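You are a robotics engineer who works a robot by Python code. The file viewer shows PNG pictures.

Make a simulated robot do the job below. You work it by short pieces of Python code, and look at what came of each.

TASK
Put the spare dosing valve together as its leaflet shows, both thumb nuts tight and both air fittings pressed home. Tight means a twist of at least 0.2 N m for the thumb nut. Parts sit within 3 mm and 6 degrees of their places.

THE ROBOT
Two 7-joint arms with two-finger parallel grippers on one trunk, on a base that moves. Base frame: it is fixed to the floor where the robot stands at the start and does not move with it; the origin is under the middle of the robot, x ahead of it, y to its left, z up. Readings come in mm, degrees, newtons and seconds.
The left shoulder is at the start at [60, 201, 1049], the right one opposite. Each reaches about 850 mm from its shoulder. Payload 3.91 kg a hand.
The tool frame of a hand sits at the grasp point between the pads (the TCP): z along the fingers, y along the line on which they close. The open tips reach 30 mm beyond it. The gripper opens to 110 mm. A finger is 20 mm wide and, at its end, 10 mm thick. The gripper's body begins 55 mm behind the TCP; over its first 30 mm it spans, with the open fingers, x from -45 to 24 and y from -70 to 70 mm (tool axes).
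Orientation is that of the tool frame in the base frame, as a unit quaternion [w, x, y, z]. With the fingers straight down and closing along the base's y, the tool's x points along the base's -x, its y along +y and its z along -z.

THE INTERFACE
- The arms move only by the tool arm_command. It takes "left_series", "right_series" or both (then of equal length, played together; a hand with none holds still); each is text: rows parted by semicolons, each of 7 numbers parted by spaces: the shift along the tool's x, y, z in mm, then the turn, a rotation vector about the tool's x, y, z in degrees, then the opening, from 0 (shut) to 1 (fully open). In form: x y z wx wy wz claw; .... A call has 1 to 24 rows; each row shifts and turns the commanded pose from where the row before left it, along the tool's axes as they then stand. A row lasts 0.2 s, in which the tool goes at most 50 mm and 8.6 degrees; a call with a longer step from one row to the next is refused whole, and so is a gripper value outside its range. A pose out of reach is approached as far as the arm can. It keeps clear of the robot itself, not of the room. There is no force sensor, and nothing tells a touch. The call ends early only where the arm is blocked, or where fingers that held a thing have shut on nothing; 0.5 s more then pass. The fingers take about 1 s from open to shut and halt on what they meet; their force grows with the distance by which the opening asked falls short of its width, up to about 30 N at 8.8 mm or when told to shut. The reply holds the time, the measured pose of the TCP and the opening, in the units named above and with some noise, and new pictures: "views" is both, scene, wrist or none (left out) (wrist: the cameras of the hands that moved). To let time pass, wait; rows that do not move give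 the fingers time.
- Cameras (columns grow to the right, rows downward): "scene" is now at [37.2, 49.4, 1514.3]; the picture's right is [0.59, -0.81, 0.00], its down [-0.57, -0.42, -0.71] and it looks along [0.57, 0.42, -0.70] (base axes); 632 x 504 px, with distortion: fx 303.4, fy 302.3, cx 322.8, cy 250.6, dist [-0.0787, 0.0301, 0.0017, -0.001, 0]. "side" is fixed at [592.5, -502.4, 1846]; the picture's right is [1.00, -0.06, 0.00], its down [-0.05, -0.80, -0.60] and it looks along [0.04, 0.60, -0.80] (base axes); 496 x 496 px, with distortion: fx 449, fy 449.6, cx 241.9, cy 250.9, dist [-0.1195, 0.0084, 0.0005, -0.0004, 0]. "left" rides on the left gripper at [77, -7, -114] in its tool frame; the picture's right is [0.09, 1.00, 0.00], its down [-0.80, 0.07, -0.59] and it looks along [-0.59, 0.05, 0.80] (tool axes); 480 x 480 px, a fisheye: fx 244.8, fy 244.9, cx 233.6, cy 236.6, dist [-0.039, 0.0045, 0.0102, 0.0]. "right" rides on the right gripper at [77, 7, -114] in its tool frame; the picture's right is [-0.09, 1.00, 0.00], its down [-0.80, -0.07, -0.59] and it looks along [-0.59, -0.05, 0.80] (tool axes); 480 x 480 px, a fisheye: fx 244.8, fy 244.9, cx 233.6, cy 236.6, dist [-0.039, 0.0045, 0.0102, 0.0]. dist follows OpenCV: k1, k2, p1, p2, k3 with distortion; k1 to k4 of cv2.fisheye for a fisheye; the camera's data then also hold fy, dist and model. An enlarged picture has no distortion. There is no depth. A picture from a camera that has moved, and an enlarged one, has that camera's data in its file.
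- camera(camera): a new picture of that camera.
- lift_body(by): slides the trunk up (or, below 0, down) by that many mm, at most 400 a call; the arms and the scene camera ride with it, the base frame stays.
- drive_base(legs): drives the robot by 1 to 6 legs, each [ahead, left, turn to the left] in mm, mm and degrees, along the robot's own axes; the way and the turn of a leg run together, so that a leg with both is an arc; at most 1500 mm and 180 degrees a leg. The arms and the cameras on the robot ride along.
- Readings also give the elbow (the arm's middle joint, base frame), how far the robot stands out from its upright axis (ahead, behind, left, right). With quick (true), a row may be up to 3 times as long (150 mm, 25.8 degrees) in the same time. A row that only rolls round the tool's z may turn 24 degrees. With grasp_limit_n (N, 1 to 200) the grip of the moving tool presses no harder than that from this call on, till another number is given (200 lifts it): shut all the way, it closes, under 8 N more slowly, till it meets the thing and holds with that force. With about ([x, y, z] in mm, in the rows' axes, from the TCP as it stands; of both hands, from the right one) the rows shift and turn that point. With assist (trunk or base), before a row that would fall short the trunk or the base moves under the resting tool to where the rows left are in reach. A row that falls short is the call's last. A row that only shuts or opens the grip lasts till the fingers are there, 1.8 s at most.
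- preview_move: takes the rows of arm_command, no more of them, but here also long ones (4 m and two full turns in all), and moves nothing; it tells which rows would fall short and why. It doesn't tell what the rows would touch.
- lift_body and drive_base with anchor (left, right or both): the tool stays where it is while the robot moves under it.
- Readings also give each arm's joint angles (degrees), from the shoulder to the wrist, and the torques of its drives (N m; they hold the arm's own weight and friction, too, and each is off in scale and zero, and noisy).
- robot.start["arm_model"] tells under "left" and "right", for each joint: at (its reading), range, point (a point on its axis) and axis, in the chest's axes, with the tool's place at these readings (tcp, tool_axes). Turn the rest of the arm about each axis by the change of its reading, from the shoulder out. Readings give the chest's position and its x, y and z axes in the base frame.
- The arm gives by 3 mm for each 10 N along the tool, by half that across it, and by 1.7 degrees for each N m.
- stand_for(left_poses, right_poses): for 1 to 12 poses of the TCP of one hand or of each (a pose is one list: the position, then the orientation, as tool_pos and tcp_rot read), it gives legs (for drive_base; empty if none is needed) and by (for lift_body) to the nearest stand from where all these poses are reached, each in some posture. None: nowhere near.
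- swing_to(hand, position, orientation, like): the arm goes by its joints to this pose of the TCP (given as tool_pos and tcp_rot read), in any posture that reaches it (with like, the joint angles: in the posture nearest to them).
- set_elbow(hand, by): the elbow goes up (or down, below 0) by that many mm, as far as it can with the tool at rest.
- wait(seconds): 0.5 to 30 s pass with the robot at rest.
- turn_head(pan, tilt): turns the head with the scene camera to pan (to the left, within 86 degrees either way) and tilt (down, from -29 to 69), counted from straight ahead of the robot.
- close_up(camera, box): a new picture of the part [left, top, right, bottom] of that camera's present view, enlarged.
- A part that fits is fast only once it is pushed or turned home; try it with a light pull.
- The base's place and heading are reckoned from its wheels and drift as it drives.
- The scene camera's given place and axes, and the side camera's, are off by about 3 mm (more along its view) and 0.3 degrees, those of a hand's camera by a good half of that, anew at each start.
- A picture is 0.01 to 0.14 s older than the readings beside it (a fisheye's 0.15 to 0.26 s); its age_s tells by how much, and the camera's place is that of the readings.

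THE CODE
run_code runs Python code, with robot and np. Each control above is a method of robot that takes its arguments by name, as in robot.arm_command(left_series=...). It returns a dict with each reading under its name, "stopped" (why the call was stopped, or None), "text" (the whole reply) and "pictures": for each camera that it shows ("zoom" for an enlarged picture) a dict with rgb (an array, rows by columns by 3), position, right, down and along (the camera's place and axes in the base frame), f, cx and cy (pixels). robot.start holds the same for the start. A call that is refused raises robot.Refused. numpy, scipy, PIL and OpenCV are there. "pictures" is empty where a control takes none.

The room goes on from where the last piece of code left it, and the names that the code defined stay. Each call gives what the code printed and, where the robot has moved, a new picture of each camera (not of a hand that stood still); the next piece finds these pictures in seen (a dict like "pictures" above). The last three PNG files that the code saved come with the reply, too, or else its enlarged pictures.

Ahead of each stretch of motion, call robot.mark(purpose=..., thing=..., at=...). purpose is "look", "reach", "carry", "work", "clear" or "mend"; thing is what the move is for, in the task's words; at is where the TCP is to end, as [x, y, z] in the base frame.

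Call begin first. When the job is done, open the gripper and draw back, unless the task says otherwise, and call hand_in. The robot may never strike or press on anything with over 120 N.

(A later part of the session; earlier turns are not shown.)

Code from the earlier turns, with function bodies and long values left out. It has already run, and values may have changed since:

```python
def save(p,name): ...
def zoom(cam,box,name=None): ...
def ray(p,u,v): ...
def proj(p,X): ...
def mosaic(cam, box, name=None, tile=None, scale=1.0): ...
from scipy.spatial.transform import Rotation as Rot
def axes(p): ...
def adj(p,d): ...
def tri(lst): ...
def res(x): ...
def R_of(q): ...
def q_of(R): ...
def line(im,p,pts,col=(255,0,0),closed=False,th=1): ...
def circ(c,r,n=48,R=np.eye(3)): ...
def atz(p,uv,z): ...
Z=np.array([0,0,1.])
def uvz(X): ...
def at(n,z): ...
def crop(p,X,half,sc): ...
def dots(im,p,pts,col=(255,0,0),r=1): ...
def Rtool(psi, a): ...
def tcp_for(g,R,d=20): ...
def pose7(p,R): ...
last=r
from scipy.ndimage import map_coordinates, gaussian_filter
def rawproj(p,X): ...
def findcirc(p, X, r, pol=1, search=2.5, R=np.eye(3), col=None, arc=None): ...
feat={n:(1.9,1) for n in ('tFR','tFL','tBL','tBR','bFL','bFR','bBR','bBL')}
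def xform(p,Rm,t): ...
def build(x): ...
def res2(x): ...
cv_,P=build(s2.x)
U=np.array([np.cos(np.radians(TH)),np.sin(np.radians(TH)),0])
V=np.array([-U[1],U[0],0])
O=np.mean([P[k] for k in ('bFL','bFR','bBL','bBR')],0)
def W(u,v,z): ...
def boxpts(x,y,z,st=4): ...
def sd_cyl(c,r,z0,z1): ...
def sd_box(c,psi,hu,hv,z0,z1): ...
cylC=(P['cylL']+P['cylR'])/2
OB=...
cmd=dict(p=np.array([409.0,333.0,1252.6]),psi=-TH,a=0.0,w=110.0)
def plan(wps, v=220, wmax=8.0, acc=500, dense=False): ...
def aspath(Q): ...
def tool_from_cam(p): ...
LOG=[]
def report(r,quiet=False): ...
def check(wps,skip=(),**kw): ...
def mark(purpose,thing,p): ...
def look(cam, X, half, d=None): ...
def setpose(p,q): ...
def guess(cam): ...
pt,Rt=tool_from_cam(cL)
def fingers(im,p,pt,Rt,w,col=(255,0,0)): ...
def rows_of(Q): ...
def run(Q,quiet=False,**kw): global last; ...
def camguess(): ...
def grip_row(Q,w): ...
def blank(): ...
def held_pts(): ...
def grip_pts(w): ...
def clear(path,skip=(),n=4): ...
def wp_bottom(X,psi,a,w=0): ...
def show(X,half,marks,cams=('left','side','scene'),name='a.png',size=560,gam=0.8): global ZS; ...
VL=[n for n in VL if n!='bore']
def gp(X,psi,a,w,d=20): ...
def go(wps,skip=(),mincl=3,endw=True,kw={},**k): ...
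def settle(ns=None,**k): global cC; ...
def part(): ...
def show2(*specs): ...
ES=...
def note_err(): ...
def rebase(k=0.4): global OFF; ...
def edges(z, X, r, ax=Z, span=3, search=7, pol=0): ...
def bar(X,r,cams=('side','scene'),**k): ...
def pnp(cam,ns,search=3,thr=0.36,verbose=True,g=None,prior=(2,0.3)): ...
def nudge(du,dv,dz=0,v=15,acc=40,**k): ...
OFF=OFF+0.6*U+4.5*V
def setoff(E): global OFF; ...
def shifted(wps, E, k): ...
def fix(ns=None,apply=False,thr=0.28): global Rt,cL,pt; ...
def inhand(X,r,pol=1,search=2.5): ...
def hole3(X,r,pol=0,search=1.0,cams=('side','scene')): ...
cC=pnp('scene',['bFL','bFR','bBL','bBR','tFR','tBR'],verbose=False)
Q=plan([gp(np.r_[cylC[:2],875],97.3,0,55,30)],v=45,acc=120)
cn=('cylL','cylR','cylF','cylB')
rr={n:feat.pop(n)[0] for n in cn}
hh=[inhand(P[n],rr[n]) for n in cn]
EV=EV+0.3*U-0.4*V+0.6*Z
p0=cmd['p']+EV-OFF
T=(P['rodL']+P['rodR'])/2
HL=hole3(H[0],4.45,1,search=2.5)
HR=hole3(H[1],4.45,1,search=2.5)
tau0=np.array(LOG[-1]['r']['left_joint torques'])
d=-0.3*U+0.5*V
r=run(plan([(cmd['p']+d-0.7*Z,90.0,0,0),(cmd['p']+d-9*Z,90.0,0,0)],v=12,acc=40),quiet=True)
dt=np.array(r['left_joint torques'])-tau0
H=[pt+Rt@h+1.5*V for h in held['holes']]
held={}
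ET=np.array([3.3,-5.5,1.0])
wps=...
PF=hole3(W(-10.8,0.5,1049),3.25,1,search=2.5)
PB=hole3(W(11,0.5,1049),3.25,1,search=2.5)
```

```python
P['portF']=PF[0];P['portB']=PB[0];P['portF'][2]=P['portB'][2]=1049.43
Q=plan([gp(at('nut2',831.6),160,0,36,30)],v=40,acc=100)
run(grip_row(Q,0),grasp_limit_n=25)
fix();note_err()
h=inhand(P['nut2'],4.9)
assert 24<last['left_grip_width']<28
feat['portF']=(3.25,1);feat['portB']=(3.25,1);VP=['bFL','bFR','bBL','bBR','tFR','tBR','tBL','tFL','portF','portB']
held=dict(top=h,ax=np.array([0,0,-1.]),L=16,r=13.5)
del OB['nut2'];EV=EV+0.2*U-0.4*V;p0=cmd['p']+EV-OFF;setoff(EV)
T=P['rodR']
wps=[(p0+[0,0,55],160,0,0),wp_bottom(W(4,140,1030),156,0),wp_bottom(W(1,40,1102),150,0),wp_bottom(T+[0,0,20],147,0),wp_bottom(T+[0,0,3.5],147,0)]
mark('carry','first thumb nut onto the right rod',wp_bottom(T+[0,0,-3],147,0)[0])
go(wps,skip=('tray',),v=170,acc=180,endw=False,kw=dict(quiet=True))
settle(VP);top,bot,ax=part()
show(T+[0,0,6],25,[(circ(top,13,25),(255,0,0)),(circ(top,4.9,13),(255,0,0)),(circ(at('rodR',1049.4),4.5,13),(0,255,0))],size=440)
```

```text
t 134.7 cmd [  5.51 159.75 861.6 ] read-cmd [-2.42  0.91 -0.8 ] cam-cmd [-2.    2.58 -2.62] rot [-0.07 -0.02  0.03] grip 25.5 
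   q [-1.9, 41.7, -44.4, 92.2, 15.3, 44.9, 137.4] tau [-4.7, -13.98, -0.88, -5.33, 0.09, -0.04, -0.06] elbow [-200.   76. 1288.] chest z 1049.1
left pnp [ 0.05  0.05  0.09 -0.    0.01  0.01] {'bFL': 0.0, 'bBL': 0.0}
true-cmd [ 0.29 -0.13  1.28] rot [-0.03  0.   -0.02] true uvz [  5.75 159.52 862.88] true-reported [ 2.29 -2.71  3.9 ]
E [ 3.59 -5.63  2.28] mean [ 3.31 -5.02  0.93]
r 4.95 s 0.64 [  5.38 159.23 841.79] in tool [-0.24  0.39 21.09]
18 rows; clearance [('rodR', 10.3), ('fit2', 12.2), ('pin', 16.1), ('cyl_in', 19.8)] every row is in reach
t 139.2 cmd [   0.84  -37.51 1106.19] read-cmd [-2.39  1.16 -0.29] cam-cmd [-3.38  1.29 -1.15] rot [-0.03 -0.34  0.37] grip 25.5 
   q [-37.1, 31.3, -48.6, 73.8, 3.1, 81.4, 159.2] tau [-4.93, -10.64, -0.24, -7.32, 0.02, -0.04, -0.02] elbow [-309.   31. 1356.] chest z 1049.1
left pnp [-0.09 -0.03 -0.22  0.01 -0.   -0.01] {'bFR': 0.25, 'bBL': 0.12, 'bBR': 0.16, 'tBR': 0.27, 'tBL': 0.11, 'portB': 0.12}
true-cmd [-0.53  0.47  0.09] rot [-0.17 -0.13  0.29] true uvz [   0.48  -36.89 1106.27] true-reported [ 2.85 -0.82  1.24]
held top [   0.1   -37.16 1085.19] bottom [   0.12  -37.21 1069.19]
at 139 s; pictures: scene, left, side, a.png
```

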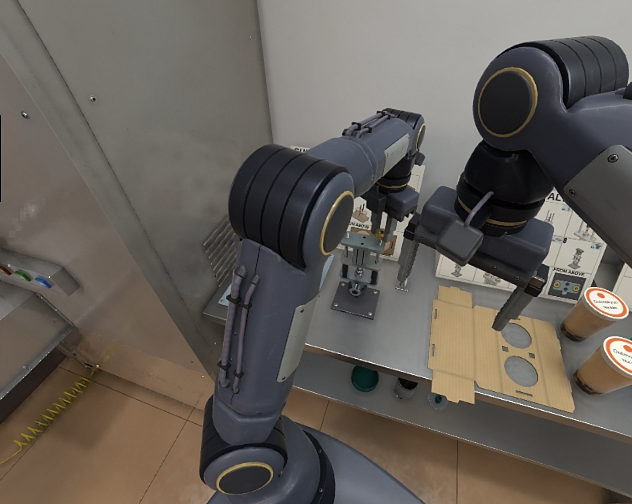

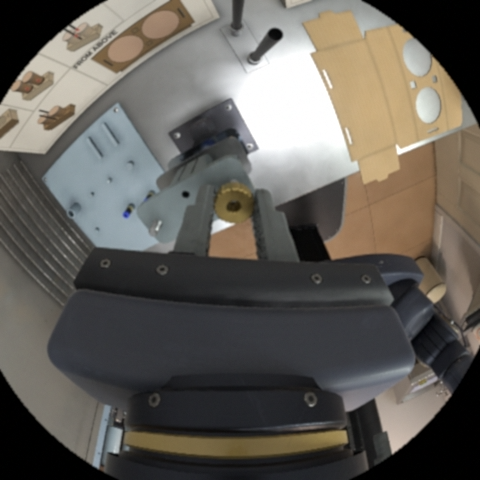

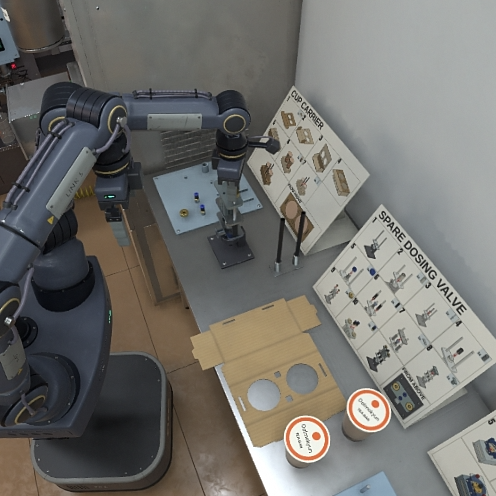

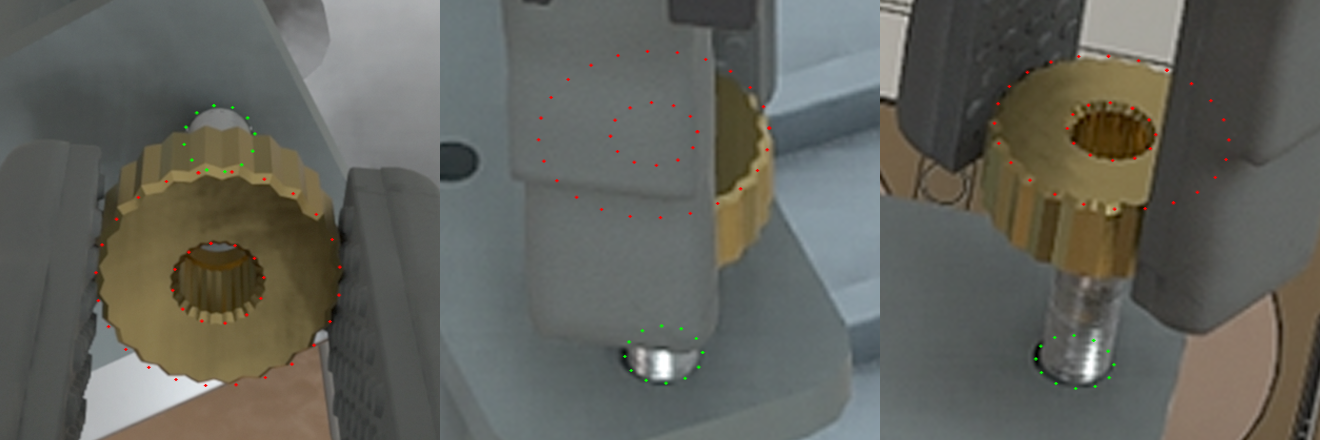

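```python
AM=robot.start['arm_model']['left']
def jac(q):
    Rr=np.eye(3);t=np.zeros(3);ax=[];ps=[]
    for i in range(7):
        a=np.array(AM['axis'][i]);p=np.array(AM['point'][i]);ax.append(Rr@a);ps.append(Rr@p+t)
        Ri=Rot.from_rotvec(a*np.radians(q[i]-AM['at'][i])).as_matrix();t=t+Rr@(p-Ri@p);Rr=Rr@Ri
    tcp=Rr@np.array(AM['tcp'])+t
    return np.array([np.r_[np.cross(a,tcp-p)/1000,a] for a,p in zip(ax,ps)])
def wrench(r,tau0):
    # what the hand exerts on the part: force (u,v,z) and twist about z
    J=jac(r['left_joint angles']);dt=np.array(r['left_joint torques'])-tau0;sg=np.array([.25,.3,.15,.2,.06,.06,.03])
    A=np.vstack([J/sg[:,None],np.diag([0,0,0,8,8,0])]);w=np.linalg.lstsq(A,np.r_[dt/sg,np.zeros(6)],rcond=None)[0]
    return np.array([w[:3]@U,w[:3]@V,w[2],w[5]])
tau0=(np.array(LOG[-1]['r']['left_joint torques'])+np.array(LOG[-2]['r']['left_joint torques']))/2
z_h=cmd['p'][2]
r=nudge(0.15,-0.3,-7.5,v=12);w=wrench(r,tau0);print(cmd['p'][2]-z_h,w)
while w[2]>-4 and cmd['p'][2]-z_h>-19:
    r=nudge(0,0,-3.5,v=12);w=wrench(r,tau0);print(cmd['p'][2]-z_h,w)
settle(VP);top,bot,ax=part();print(wrench(LOG[-1]['r'],tau0))
show(T+[0,0,0],25,[(circ(top,13,25),(255,0,0)),(circ(top,4.9,13),(255,0,0)),(circ(at('rodR',1049.4),4.5,13),(0,255,0))],size=440)
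```

```text
-7.5 [ 0.17  0.28  0.22 -0.02]
-11.0 [-0.7   0.73  0.06 -0.05]
-14.5 [-0.77 -0.73  1.08  0.02]
-18.0 [-3.05  0.79 -7.36 -0.02]
t 143.4 cmd [   0.99  -37.81 1088.19] read-cmd [-2.93 -0.1   2.51] cam-cmd [-3.62  1.01  1.14] rot [ 0.1  -0.68  0.3 ] grip 25.7 
   q [-36.9, 31.7, -48.5, 76.1, 3.3, 78.6, 159.0] tau [-4.03, -8.58, -0.03, -4.18, 0.11, 0.52, 0.01] elbow [-307.   29. 1354.] chest z 1049.1
left pnp [-0.09  0.    0.01  0.   -0.02 -0.  ] {'bFR': 0.24, 'bBL': 0.12, 'bBR': 0.13, 'tBR': 0.18, 'tBL': 0.1, 'portB': 0.13}
true-cmd [-0.53  0.35  3.65] rot [-0.12 -0.38  0.26] true uvz [   0.6   -37.3  1091.83] true-reported [ 3.1  -0.65  2.51]
held top [   0.31  -37.58 1070.75] bottom [   0.4   -37.65 1054.75]
[-3.09  0.55 -6.66  0.03]
at 143 s; pictures: scene, left, side, a.png
```

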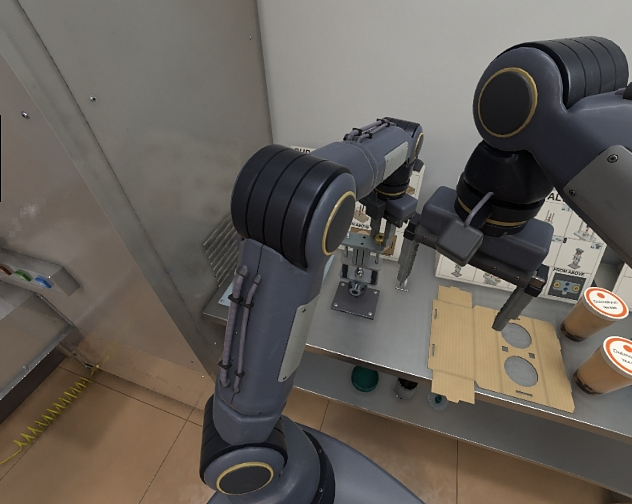

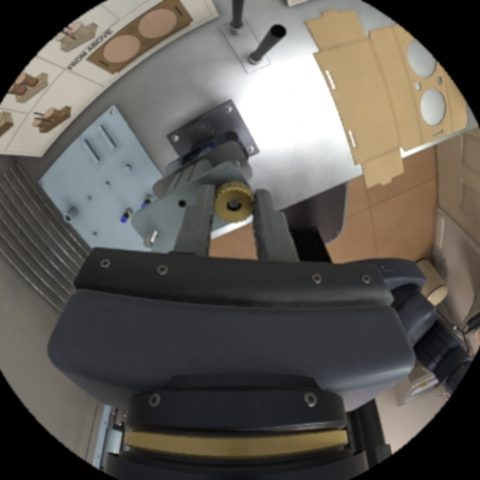

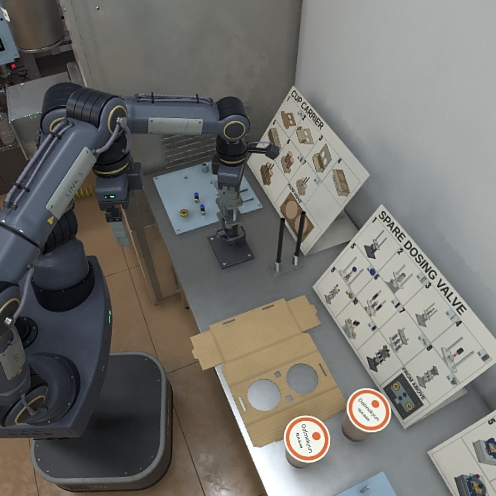

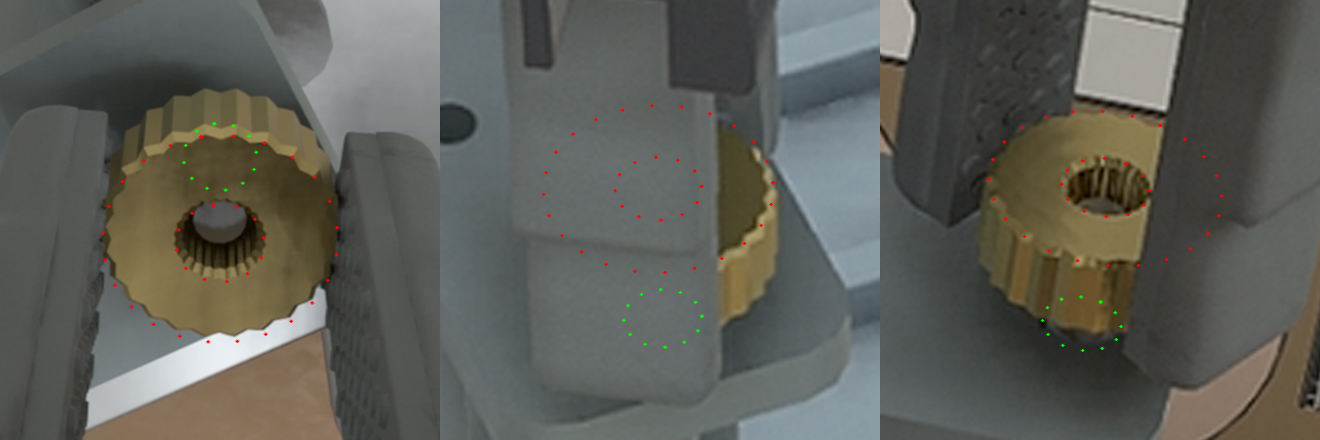

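```python
def roll(dpsi,w=None,step=23,**kw):
    n=int(np.ceil(abs(dpsi)/step));w=cmd['w'] if w is None else w
    Q=np.array([np.r_[cmd['p'],cmd['psi']+dpsi*(i+1)/n,cmd['a'],w] for i in range(n)])
    return run(Q,quiet=True,**kw)
def nutz(T,z0):
    # height of the nut's top from the rim of its hole, in the scene / side camera
    out=[]
    for c in ('scene','side'):
        g=cC if c=='scene' else guess('side');X=np.r_[T[:2],z0]
        z=setpose(look(c,X,20),g);o=findcirc(z,X,4.95,1,search=1.6);oo,d=ray(z,*o[0])
        t=((T-oo)[:2]@d[:2])/(d[:2]@d[:2]);Y=oo+t*d;out.append((c,round(Y[2],2),round(np.linalg.norm((Y-T)[:2]),2),round(o[1],2),round(o[2],2)))
    return out
mark('work','first thumb nut: screw it down',cmd['p']-3*Z)
r=roll(-320,grasp_limit_n=16);print(wrench(r,tau0))
settle(VP);top,bot,ax=part();print(wrench(LOG[-1]['r'],tau0))
show(T+[0,0,0],25,[(circ(top,13,25),(255,0,0)),(circ(top,4.9,13),(255,0,0))],size=440)
```

```text
[-6.54 -1.66  0.24 -0.11]
t 147.2 cmd [   0.99  -37.81 1088.19] read-cmd [-3.23 -0.2   1.41] cam-cmd [-3.04  0.89 -0.2 ] rot [-0.2  -0.39 -0.2 ] grip 25.8 
   q [2.9, 25.7, 14.1, 76.1, -26.1, 82.9, -140.3] tau [-5.07, -11.61, 2.55, -4.66, 0.37, 0.27, -0.09] elbow [-269.  132. 1332.] chest z 1049.1
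left pnp [ 0.16  0.15  0.09 -0.03  0.02 -0.01] {'bBL': 0.06, 'bBR': 0.17, 'tBR': 0.11, 'tFL': 0.06, 'portF': 0.05, 'portB': 0.04}
true-cmd [-0.73  0.65  2.02] rot [-0.38 -0.21 -0.28] true uvz [   0.5   -36.96 1090.21] true-reported [ 2.31 -0.24  2.22]
held top [   0.34  -37.53 1069.13] bottom [   0.36  -37.65 1053.13]
[-6.18 -2.23  0.2  -0.1 ]
at 147 s; pictures: scene, left, side, a.png
```

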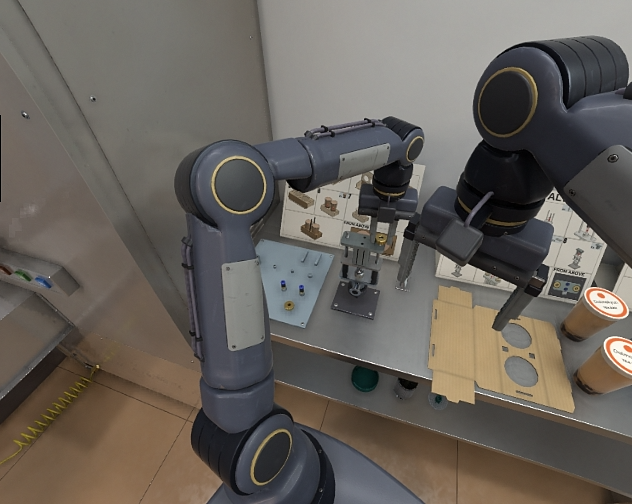

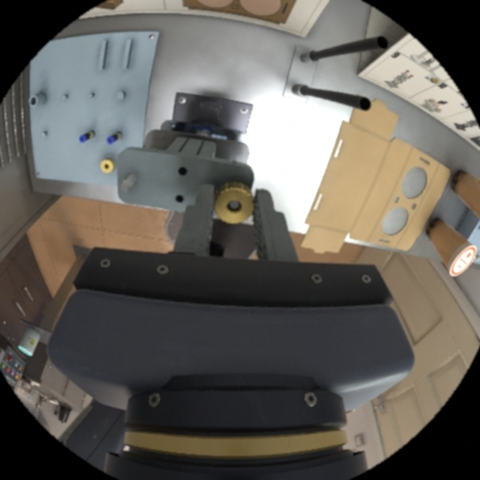

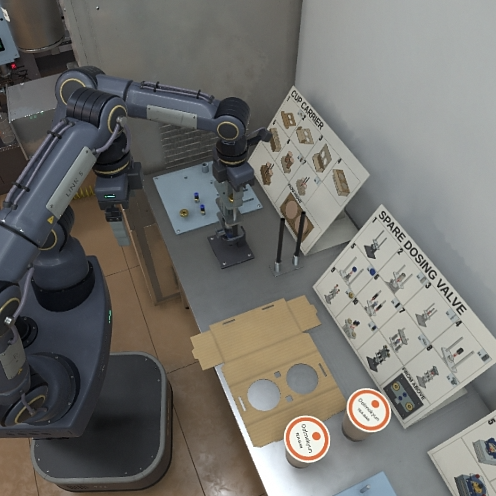

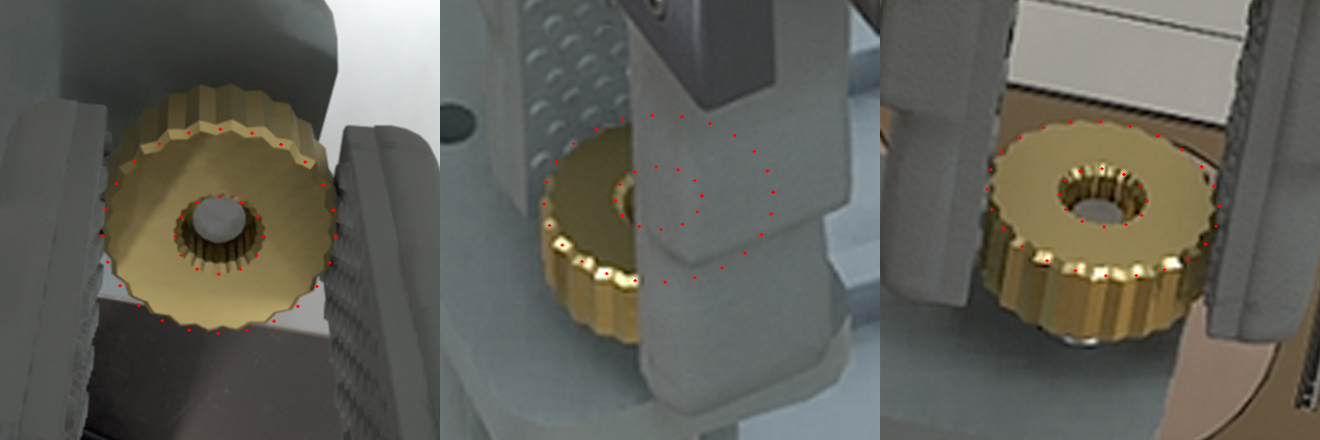

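```python
def roll(dpsi,shift=np.zeros(3),step=23.5,**kw):
    sg=np.sign(dpsi);rest=abs(dpsi)-8;n=int(np.ceil(rest/step))
    Q=np.array([np.r_[cmd['p']+shift,cmd['psi']+sg*(8+rest*i/n),cmd['a'],cmd['w']] for i in range(n+1)])
    return run(Q,quiet=True,**kw)
def rewind(psi,shift,force=16):
    run(grip_row([],38),quiet=True)
    r=roll(psi-cmd['psi'],shift)
    t0=np.array(r['left_joint torques'])
    r=run(grip_row([],0),quiet=True,grasp_limit_n=force);print('regrip',r['left_grip_width'],wrench(r,t0),'j7',r['left_joint angles'][6],'free tau7',t0[6])
    return t0
print(nutz(T,1069.2))
t0=rewind(147,0.5*U-0.5*Z)
r=roll(-330,-0.6*Z);print(r['left_joint torques'],r['left_joint angles'])
cC=pnp('scene',['bFL','bFR','bBL','bBR','tFR','tBR'],verbose=False);print(nutz(T,1068))
show(T+[0,0,0],25,[(circ(at('rodR',1068),4.9,13),(255,0,0))],cams=('side','scene'),size=400)
```

```text
[('scene', np.float64(1068.54), np.float64(0.13), np.float64(4.36), np.float64(0.38)), ('side', np.float64(1068.18), np.float64(1.17), np.float64(5.29), np.float64(0.07))]
regrip 26.4 [-1.11 -3.73  1.06  0.04] j7 159.4 free tau7 0.0
[-5.34, -15.89, 2.73, -8.1, -0.23, -0.35, -0.05] [4.8, 26.2, 16.6, 76.4, -27.1, 82.9, -149.1]
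[('scene', np.float64(1067.2), np.float64(0.1), np.float64(4.42), np.float64(0.39)), ('side', np.float64(1065.12), np.float64(0.79), np.float64(5.32), np.float64(0.0))]
at 156 s; pictures: scene, left, side, a.png
```

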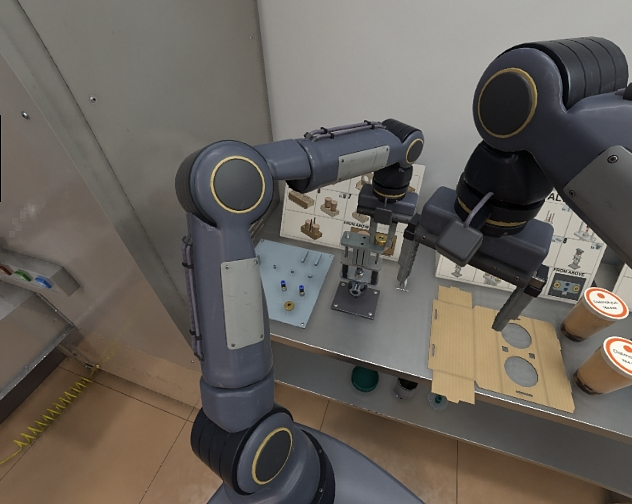

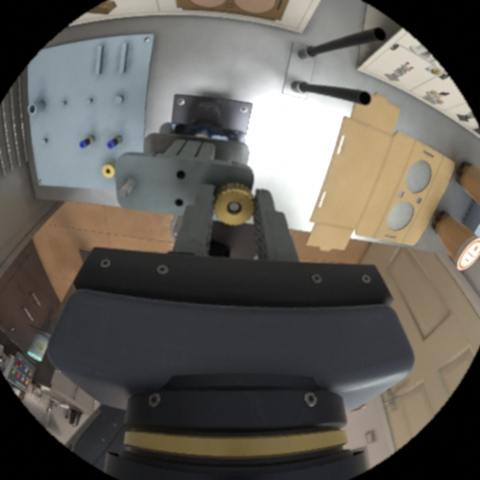

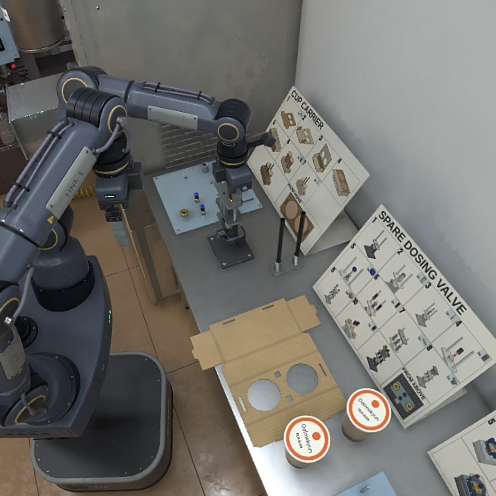

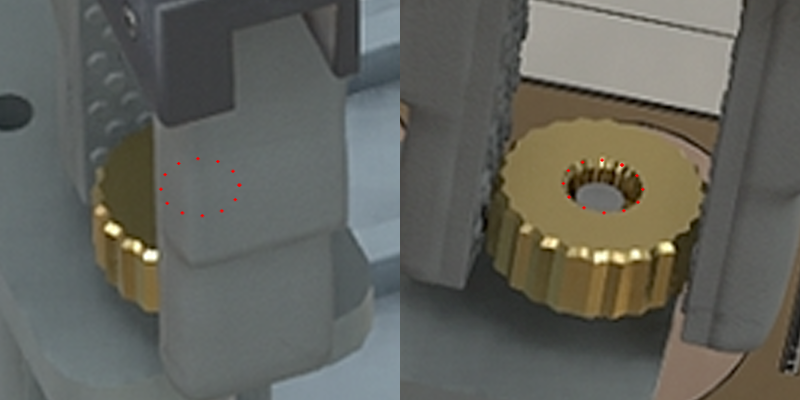

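```python
t0=rewind(147,0.2*V+0.1*Z)
r=roll(-335,-1.4*Z);print(r['left_joint torques'],r['left_joint angles'])
cC=pnp('scene',['bFL','bFR','bBL','bBR','tFR','tBR'],verbose=False);print(nutz(T,1066.4)[0])
show(T+[0,0,0],25,[(circ(at('rodR',1066.5),4.9,13),(255,0,0))],cams=('side','scene'),size=400)
```

```text
regrip 25.9 [ 0.27  1.63  1.12 -0.06] j7 159.5 free tau7 -0.01
[-4.55, -13.65, 2.51, -5.74, -0.19, -0.4, -0.07] [5.5, 26.2, 17.7, 76.3, -27.5, 83.2, -153.9]
('scene', np.float64(1066.22), np.float64(0.23), np.float64(4.48), np.float64(0.47))
at 165 s; pictures: scene, left, side, a.png
```

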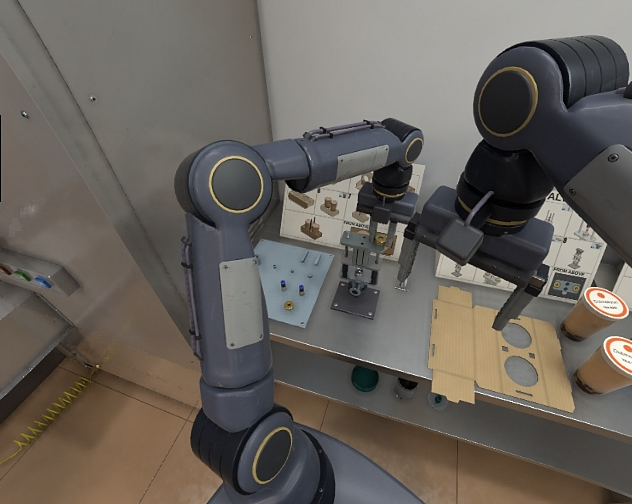

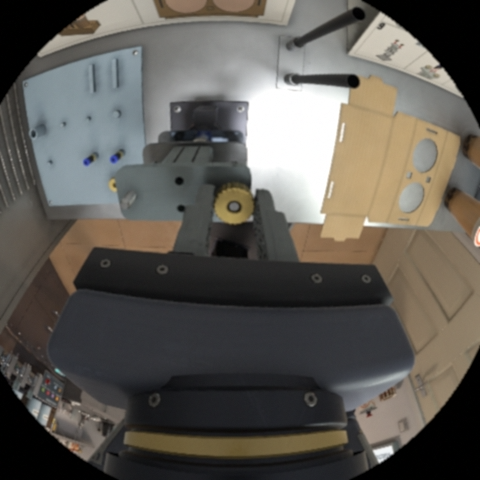

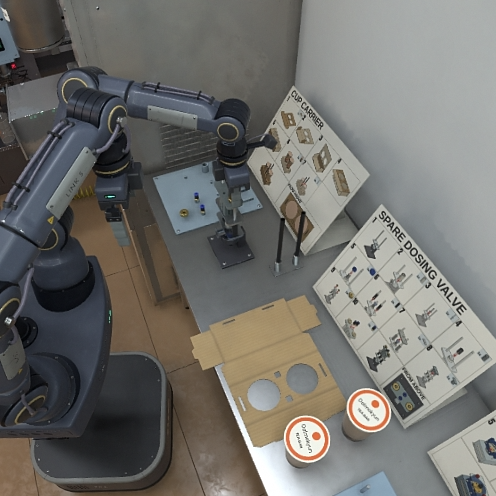

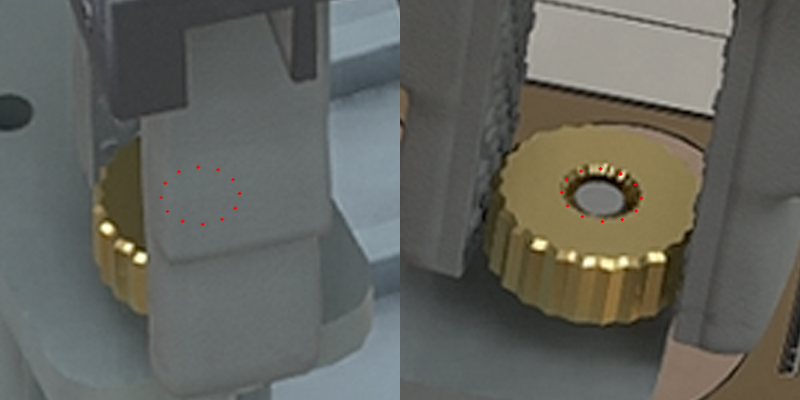

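```python
t0=rewind(147,0.1*Z)
r=roll(-335,-1.2*Z);print(r['left_joint torques'],r['left_joint angles'],r['left_grip_width'])
cC=pnp('scene',['bFL','bFR','bBL','bBR','tFR','tBR'],verbose=False);print(nutz(T,1065.3)[0])
show(T+[0,0,0],25,[(circ(at('rodR',1065.5),4.9,13),(255,0,0))],cams=('side','scene'),size=400)
```

```text
regrip 25.5 [ 1.6  -0.43 -3.04  0.08] j7 159.7 free tau7 -0.01
[-4.43, -14.99, 2.9, -5.03, 0.19, 0.68, -0.05] [5.9, 26.3, 18.2, 76.5, -27.8, 82.9, -153.9] 25.5
('scene', np.float64(1065.38), np.float64(0.21), np.float64(4.34), np.float64(0.41))
at 174 s; pictures: scene, side, a.png
```

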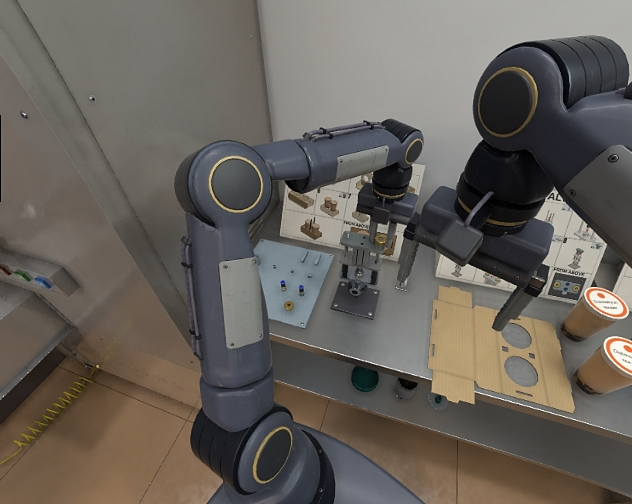

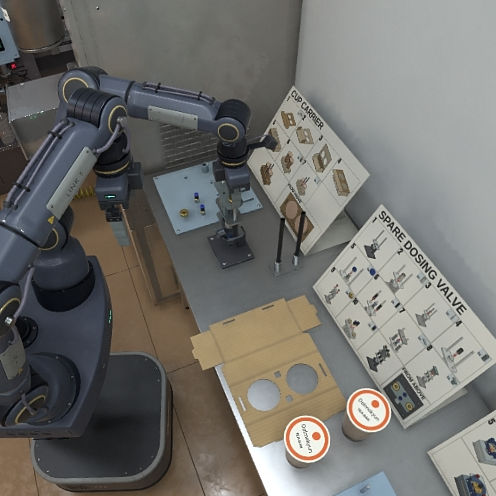

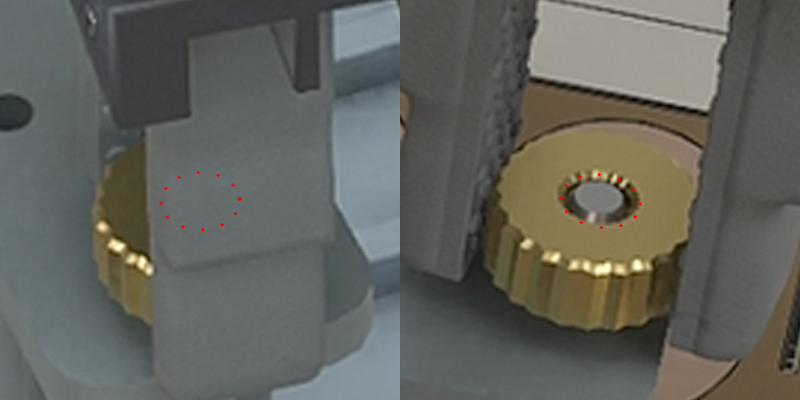

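```python
def knurl(ztool):
    # phase of the nut's knurl in the hand (deg), from the hand camera
    p=robot.camera(camera='left')['pictures']['left'];pc,Rc=tool_from_cam(p)
    X=pc+Rc@np.array([0,0.3,ztool]);z=look('left',X,19)
    o=findcirc(z,X,13.1,-1,search=2.5,col=(1,0.3,-1.3));X=atz(z,o[0],X[2])
    a=np.radians(np.arange(0,360,1.));rr=np.linspace(o[1]-0.5,o[1]+0.3,5)
    pts=X+(rr[:,None,None]*np.stack([np.cos(a),np.sin(a),0*a],1))@Rc.T;uv=proj(z,pts)
    g=z['rgb'].astype(float)@np.array([1,0.3,-1.3]);v=map_coordinates(g,[uv[...,1],uv[...,0]],order=1).mean(0)
    v=v-gaussian_filter(v,8,mode='wrap');wt=np.clip(-np.cos(a),0,1)**2
    c=np.sum(v*wt*np.exp(24j*a));return round(np.degrees(np.angle(c))/24,1),round(abs(c)/np.sum(np.abs(v)*wt),2)
t0=rewind(147,0.1*Z,force=20)
print('knurl',knurl(20))
for i in range(8):
    r=roll(-37.5,-0.13*Z,step=15)
    r2=robot.wait(seconds=0.5) if abs(r['left_joint torques'][6]-t0[6])>0.12 else r
    print(cmd['psi'],'tau7',r['left_joint torques'][6],r2['left_joint torques'][6],'grip',r['left_grip_width'],'knurl',knurl(20))
    if r2['left_joint torques'][6]-t0[6]<-0.13: break
    if i==1: break
cC=pnp('scene',['bFL','bFR','bBL','bBR','tFR','tBR'],verbose=False);fix(VP)
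show(T+[0,0,0],25,[],size=400)
```

```text
regrip 25.8 [ 1.19 -0.64  0.6  -0.06] j7 159.6 free tau7 0.0
knurl (np.float64(3.4), np.float64(0.74))
109.5 tau7 -0.05 -0.05 grip 25.7 knurl (np.float64(3.3), np.float64(0.79))
72.0 tau7 -0.08 -0.08 grip 25.7 knurl (np.float64(3.0), np.float64(0.77))
left pnp [ 0.    0.02 -0.01 -0.    0.   -0.  ] {'bFL': 0.17, 'bFR': 0.1, 'bBR': 0.07, 'tFR': 0.06, 'portB': 0.01}
true-cmd [-0.54 -1.14 -0.14] rot [-0.28  0.13  0.11] true uvz [   0.61  -38.51 1084.39] true-reported [ 3.39 -0.75  2.37]
at 182 s; pictures: scene, left, side, a.png
```

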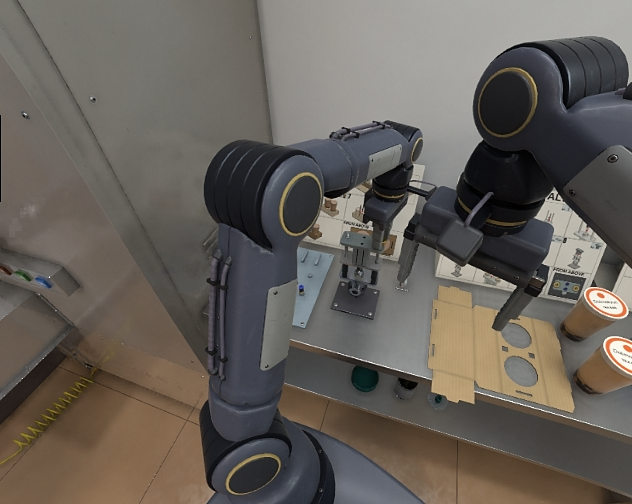

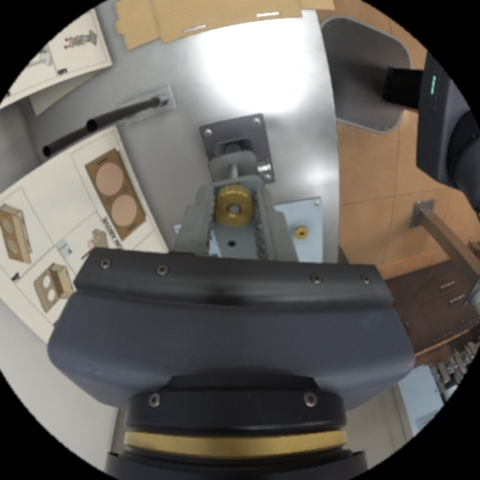

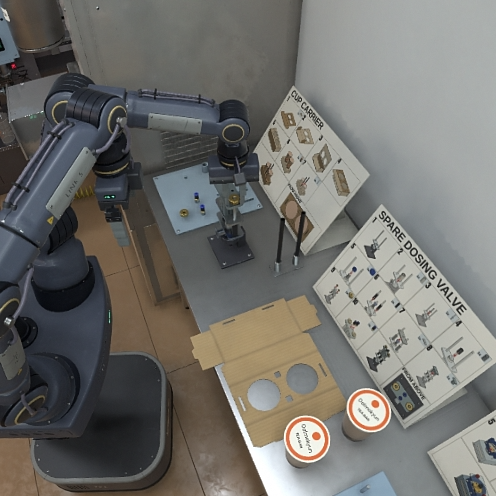

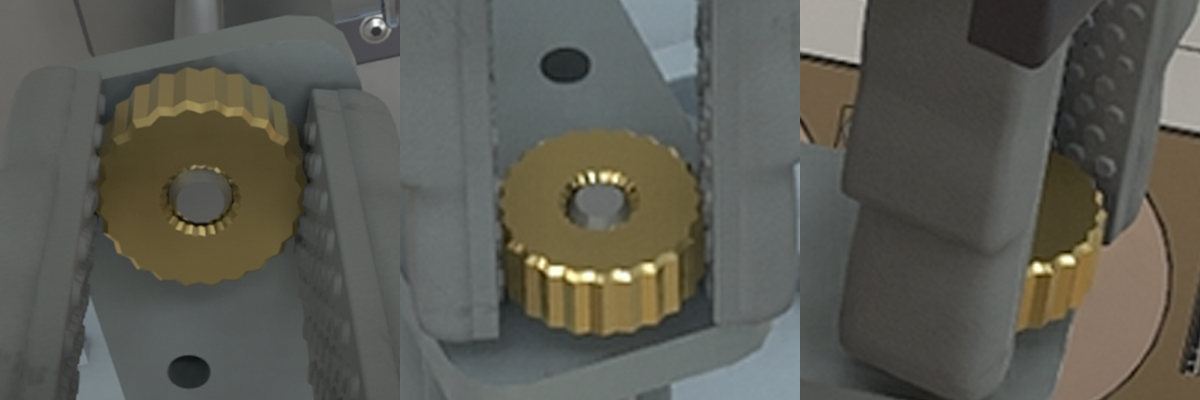

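```python
def turn_until(n,d=-37.5,lim=-0.13,zt=19.5):
    k0=knurl(zt)[0]
    for i in range(n):
        if cmd['psi']+d<-192: print('end of stroke');break
        r=roll(d,d/360*1.2*Z,step=15);k=knurl(zt)
        print(cmd['psi'],'tau7',r['left_joint torques'][6],'grip',r['left_grip_width'],'knurl',k,wrench(r,t0))
        if r['left_joint torques'][6]+0.02<lim or abs((k[0]-k0+7.5)%15-7.5)>2: break
turn_until(7)
cC=pnp('scene',['bFL','bFR','bBL','bBR','tFR','tBR'],verbose=False);fix(VP)
show(T+[0,0,0],25,[],size=400)
```

```text
34.5 tau7 -0.09 grip 25.7 knurl (np.float64(2.6), np.float64(0.78)) [ 0.61  1.61  2.55 -0.12]
-3.0 tau7 -0.11 grip 25.7 knurl (np.float64(2.1), np.float64(0.77)) [ 2.88 -1.75  5.45 -0.14]
-40.5 tau7 -0.13 grip 25.7 knurl (np.float64(0.0), np.float64(0.76)) [ 2.32 -1.45  6.09 -0.16]
left pnp [-0.01  0.02 -0.    0.    0.    0.  ] {'bFR': 0.0}
true-cmd [-0.27 -2.19  0.22] rot [-0.12  0.01 -0.01] true uvz [   0.52  -39.59 1084.37] true-reported [ 2.76 -3.23  2.44]
at 185 s; pictures: scene, left, side, a.png
```

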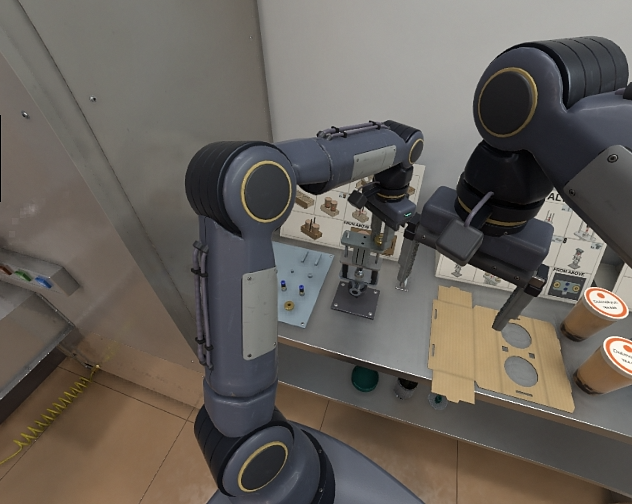

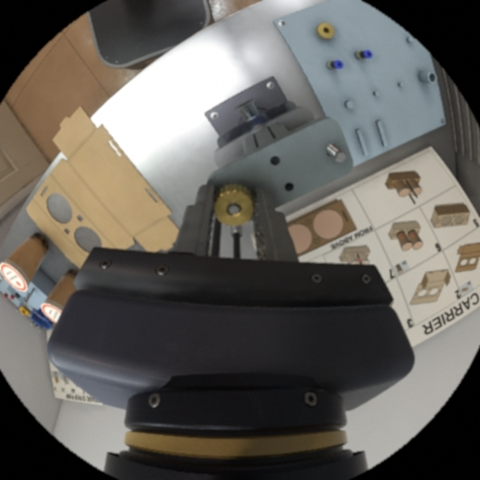

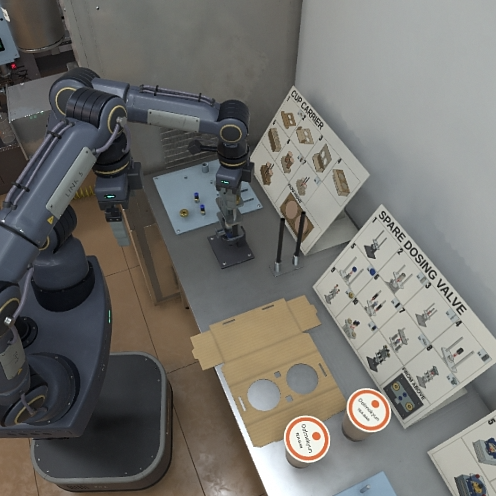

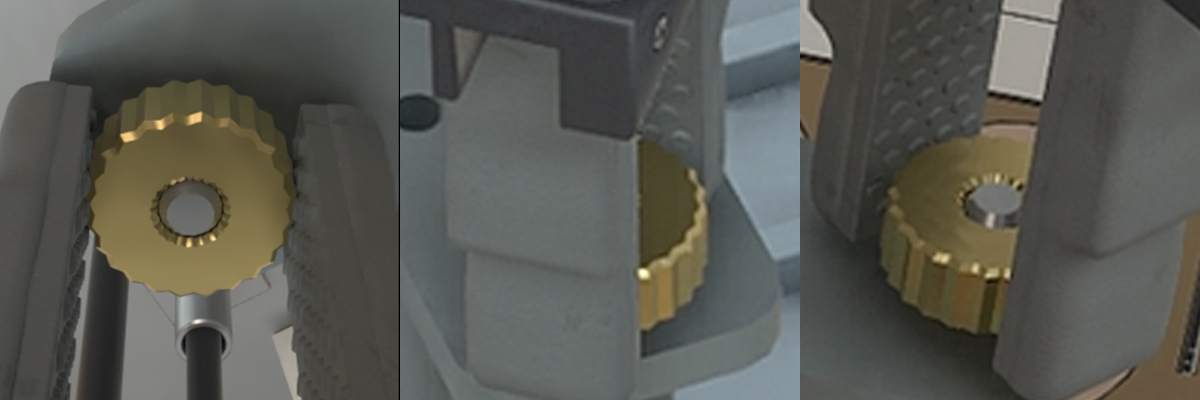

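```python
def tighten(n,d=-20,lim=-0.34,zt=19.5):
    k0=knurl(zt)[0]
    for i in range(n):
        if cmd['psi']+d<-194: print('end of stroke');break
        r=roll(d,np.zeros(3),step=8,grasp_limit_n=30);k=knurl(zt);sl=(k0-k[0]+2)%15-2;k0=k[0]
        print(cmd['psi'],'tau7',r['left_joint torques'][6],'grip',r['left_grip_width'],'knurl',k,'slip',round(sl,1),wrench(r,t0))
        if r['left_joint torques'][6]<lim or sl>3: break
tighten(4)
cC=pnp('scene',['bFL','bFR','bBL','bBR','tFR','tBR'],verbose=False);fix(VP)
show(T+[0,0,0],25,[],size=400)
```

```text
-60.5 tau7 -0.13 grip 25.1 knurl (np.float64(0.6), np.float64(0.77)) slip -0.5 [-0.93 -1.    7.   -0.16]
-80.5 tau7 -0.13 grip 25.1 knurl (np.float64(0.4), np.float64(0.76)) slip 0.2 [-0.81 -1.05  7.37 -0.17]
-100.5 tau7 -0.2 grip 25.1 knurl (np.float64(0.2), np.float64(0.68)) slip 0.2 [-2.13  1.04  7.91 -0.24]
-120.5 tau7 -0.23 grip 25.2 knurl (np.float64(-0.4), np.float64(0.74)) slip 0.6 [-1.71 -0.47  5.42 -0.26]
left pnp [-0.11  1.06  0.59 -0.23  0.2   0.98] {'bBL': 0.07, 'bBR': 0.07, 'portF': 0.09, 'portB': 0.07}
true-cmd [-2.41  1.34  0.02] rot [-0.35 -0.39  3.29] true uvz [  -0.37  -35.56 1084.18] true-reported [1.29 0.65 1.07]
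at 188 s; pictures: scene, left, side, a.png
```

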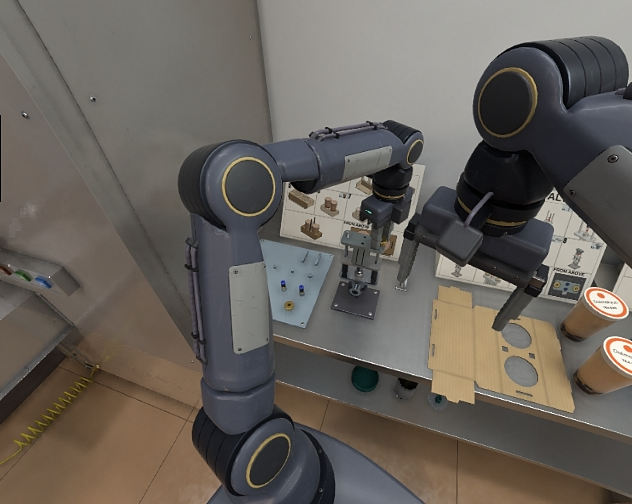

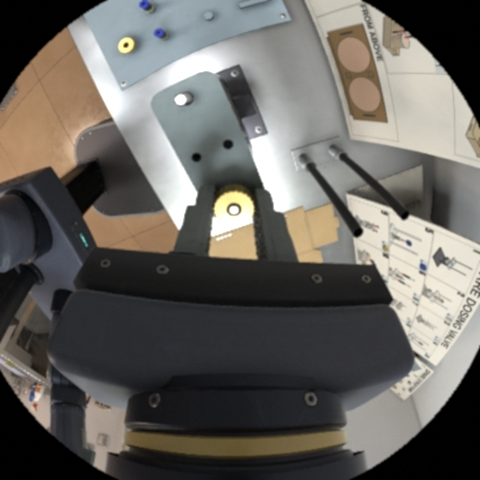

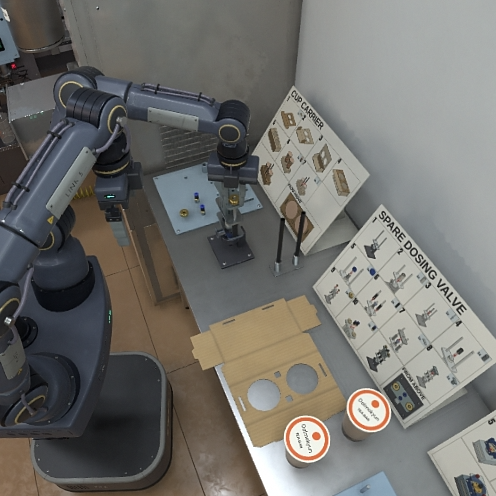

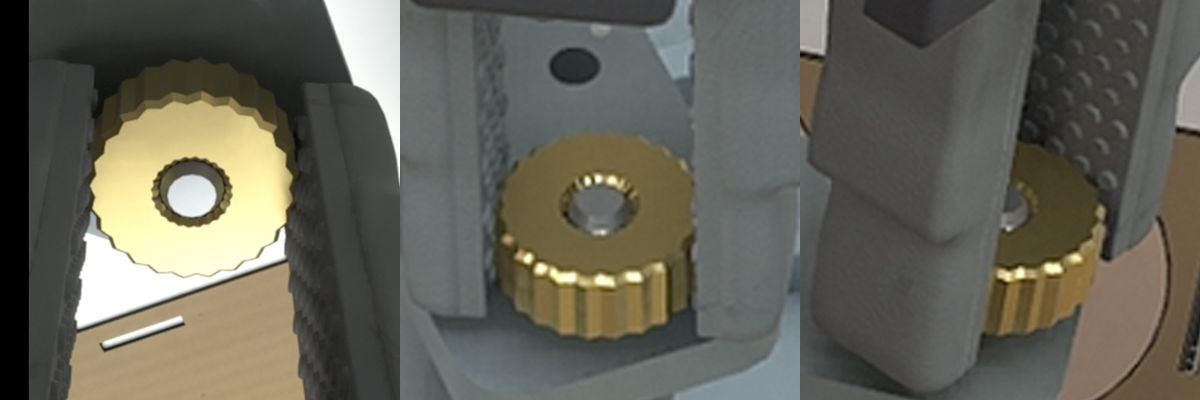

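```python
def tighten(n,d=-20,lim=-0.34,zt=19.5,dz=0.0):
    k0=knurl(zt)[0]
    for i in range(n):
        if cmd['psi']+d<-196: print('end of stroke');break
        r=roll(d,dz*Z,step=8,grasp_limit_n=30);k=knurl(zt);sl=(k0-k[0]+2)%15-2;k0=k[0]
        print(cmd['psi'],'tau7',r['left_joint torques'][6],'grip',r['left_grip_width'],'knurl',k,'slip',round(sl,1),wrench(r,t0))
        if r['left_joint torques'][6]<lim or sl>3: break
tighten(3,d=-24,dz=-0.3)
r=robot.wait(seconds=0.5);report(r)
cC=pnp('scene',['bFL','bFR','bBL','bBR','tFR','tBR'],verbose=False);fix(VP)
show(T+[0,0,0],25,[],size=400)
```

```text
-144.5 tau7 -0.25 grip 25.2 knurl (np.float64(-1.0), np.float64(0.73)) slip 0.6 [-3.21 -0.29  4.97 -0.29]
-168.5 tau7 -0.39 grip 25.2 knurl (np.float64(-3.3), np.float64(0.75)) slip 2.3 [-6.61  1.18  5.05 -0.43]
t 190.7 cmd [   1.49  -37.61 1083.55] read-cmd [-2.54  0.05  0.05] cam-cmd [-3.07  1.25 -1.1 ] rot [-0.35 -0.3   0.48] grip 25.2 
   q [3.8, 26.0, 14.7, 76.8, -26.2, 81.9, -135.0] tau [-4.6, -14.62, 2.41, -5.94, -0.21, 0.7, -0.36] elbow [-262.  133. 1330.] chest z 1047.9
left pnp [ 1.2   0.11  0.81 -0.04  0.2  -0.07] {'bBL': 0.13, 'bBR': 0.28, 'tBR': 0.21, 'tFL': 0.09, 'portF': 0.14, 'portB': 0.31}
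true-cmd [-0.97  1.43  1.41] rot [-0.78 -0.16  0.42] true uvz [   1.03  -35.94 1084.96] true-reported [2.1  0.17 2.51]
at 191 s; pictures: scene, left, side, a.png
```

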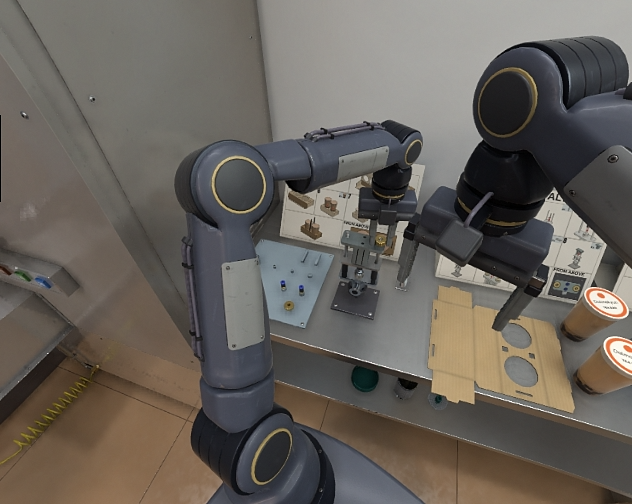

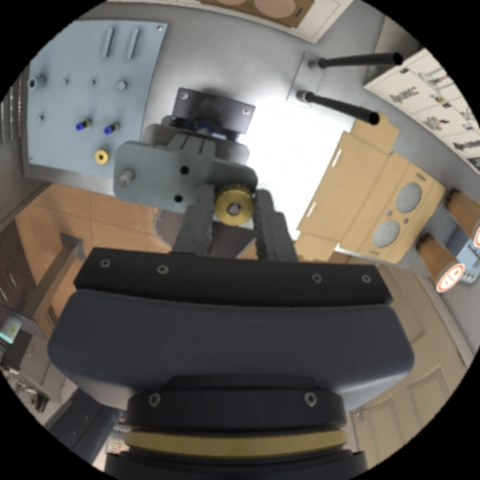

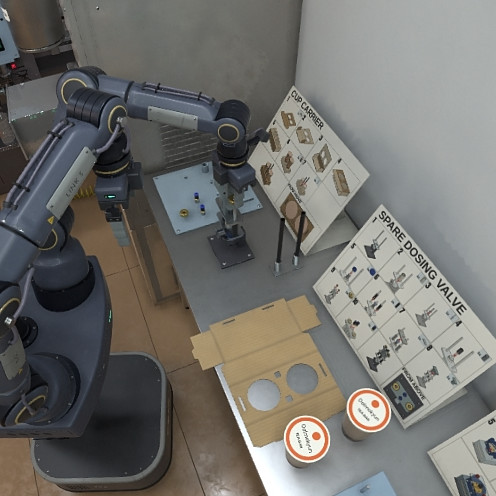

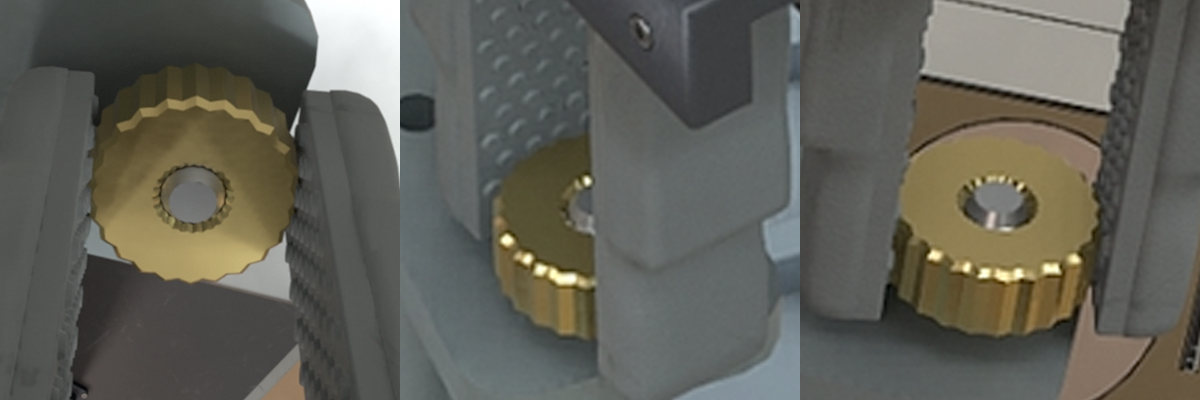

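```python
mark('clear','first thumb nut',cmd['p']+[0,0,35])
run(grip_row([],40),quiet=True);held={}
OB['nutR']=sd_cyl(P['rodR'],13.7,1049,1065)
setoff(np.array([2.8,-5.0,1.2]))
mark('reach','second thumb nut',gp(at('nut1',831.5),-5,0,38,30)[0])
wps=shifted([gp(at('rodR',1076),-160,0,40,30),gp(W(-35,10,1095),-135,0,40,30),gp(W(-78,135,1010),-70,0,40,30),gp(at('nut1',900),-18,0,40,30),gp(at('nut1',849),-5,0,40,30)],EV,1)
go(wps,v=130,acc=300,wmax=8.3,endw=False,kw=dict(quiet=True))
settle(['tFR','tBR','tBL','tFL','bFL','bBL','fit1','fit2']);note_err()
h=inhand(P['nut1'],4.9)
show2((W(0,0,1040),50,[(circ(P[n],3.25,13),(0,255,0)) for n in ('portF','portB')],('scene','side')),(P['nut1'],25,[(circ(P['nut1'],13,25),(255,0,0)),(circ(P['nut1'],4.9,13),(255,0,0))],('left',)))
```

```text
23 rows; clearance [('cyl_in', 5.2), ('nutR', 5.8), ('nut1', 9.5), ('rodR', 15.6)] every row is in reach
t 196.9 cmd [-83.75 165.59 879.  ] read-cmd [-2.52  1.91 -1.3 ] cam-cmd [-1.48  1.26 -0.77] rot [-0.1  -0.37  0.34] grip 40.5 
   q [16.5, 22.0, -16.7, 111.6, -17.6, 37.6, -4.4] tau [-3.76, -12.44, 1.04, -4.27, 0.01, 0.0, -0.03] elbow [-281.  169. 1331.] chest z 1048.4
left pnp [-0.09  0.07  0.04 -0.01 -0.02 -0.01] {'tFR': 0.01, 'tFL': 0.0, 'bFL': 0.0}
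true-cmd [ 0.68 -0.54  1.2 ] rot [-0.12 -0.16  0.23] true uvz [-83.28 164.87 880.2 ] true-reported [ 2.16 -1.8   1.97]
E [ 3.48 -5.54  2.4 ] mean [ 3.37 -5.39  1.24]
r 4.39 s 0.40 [-84.22 165.84 841.79] in tool [ 1.1   0.99 38.4 ]
at 197 s; pictures: scene, left, side, a.png
```

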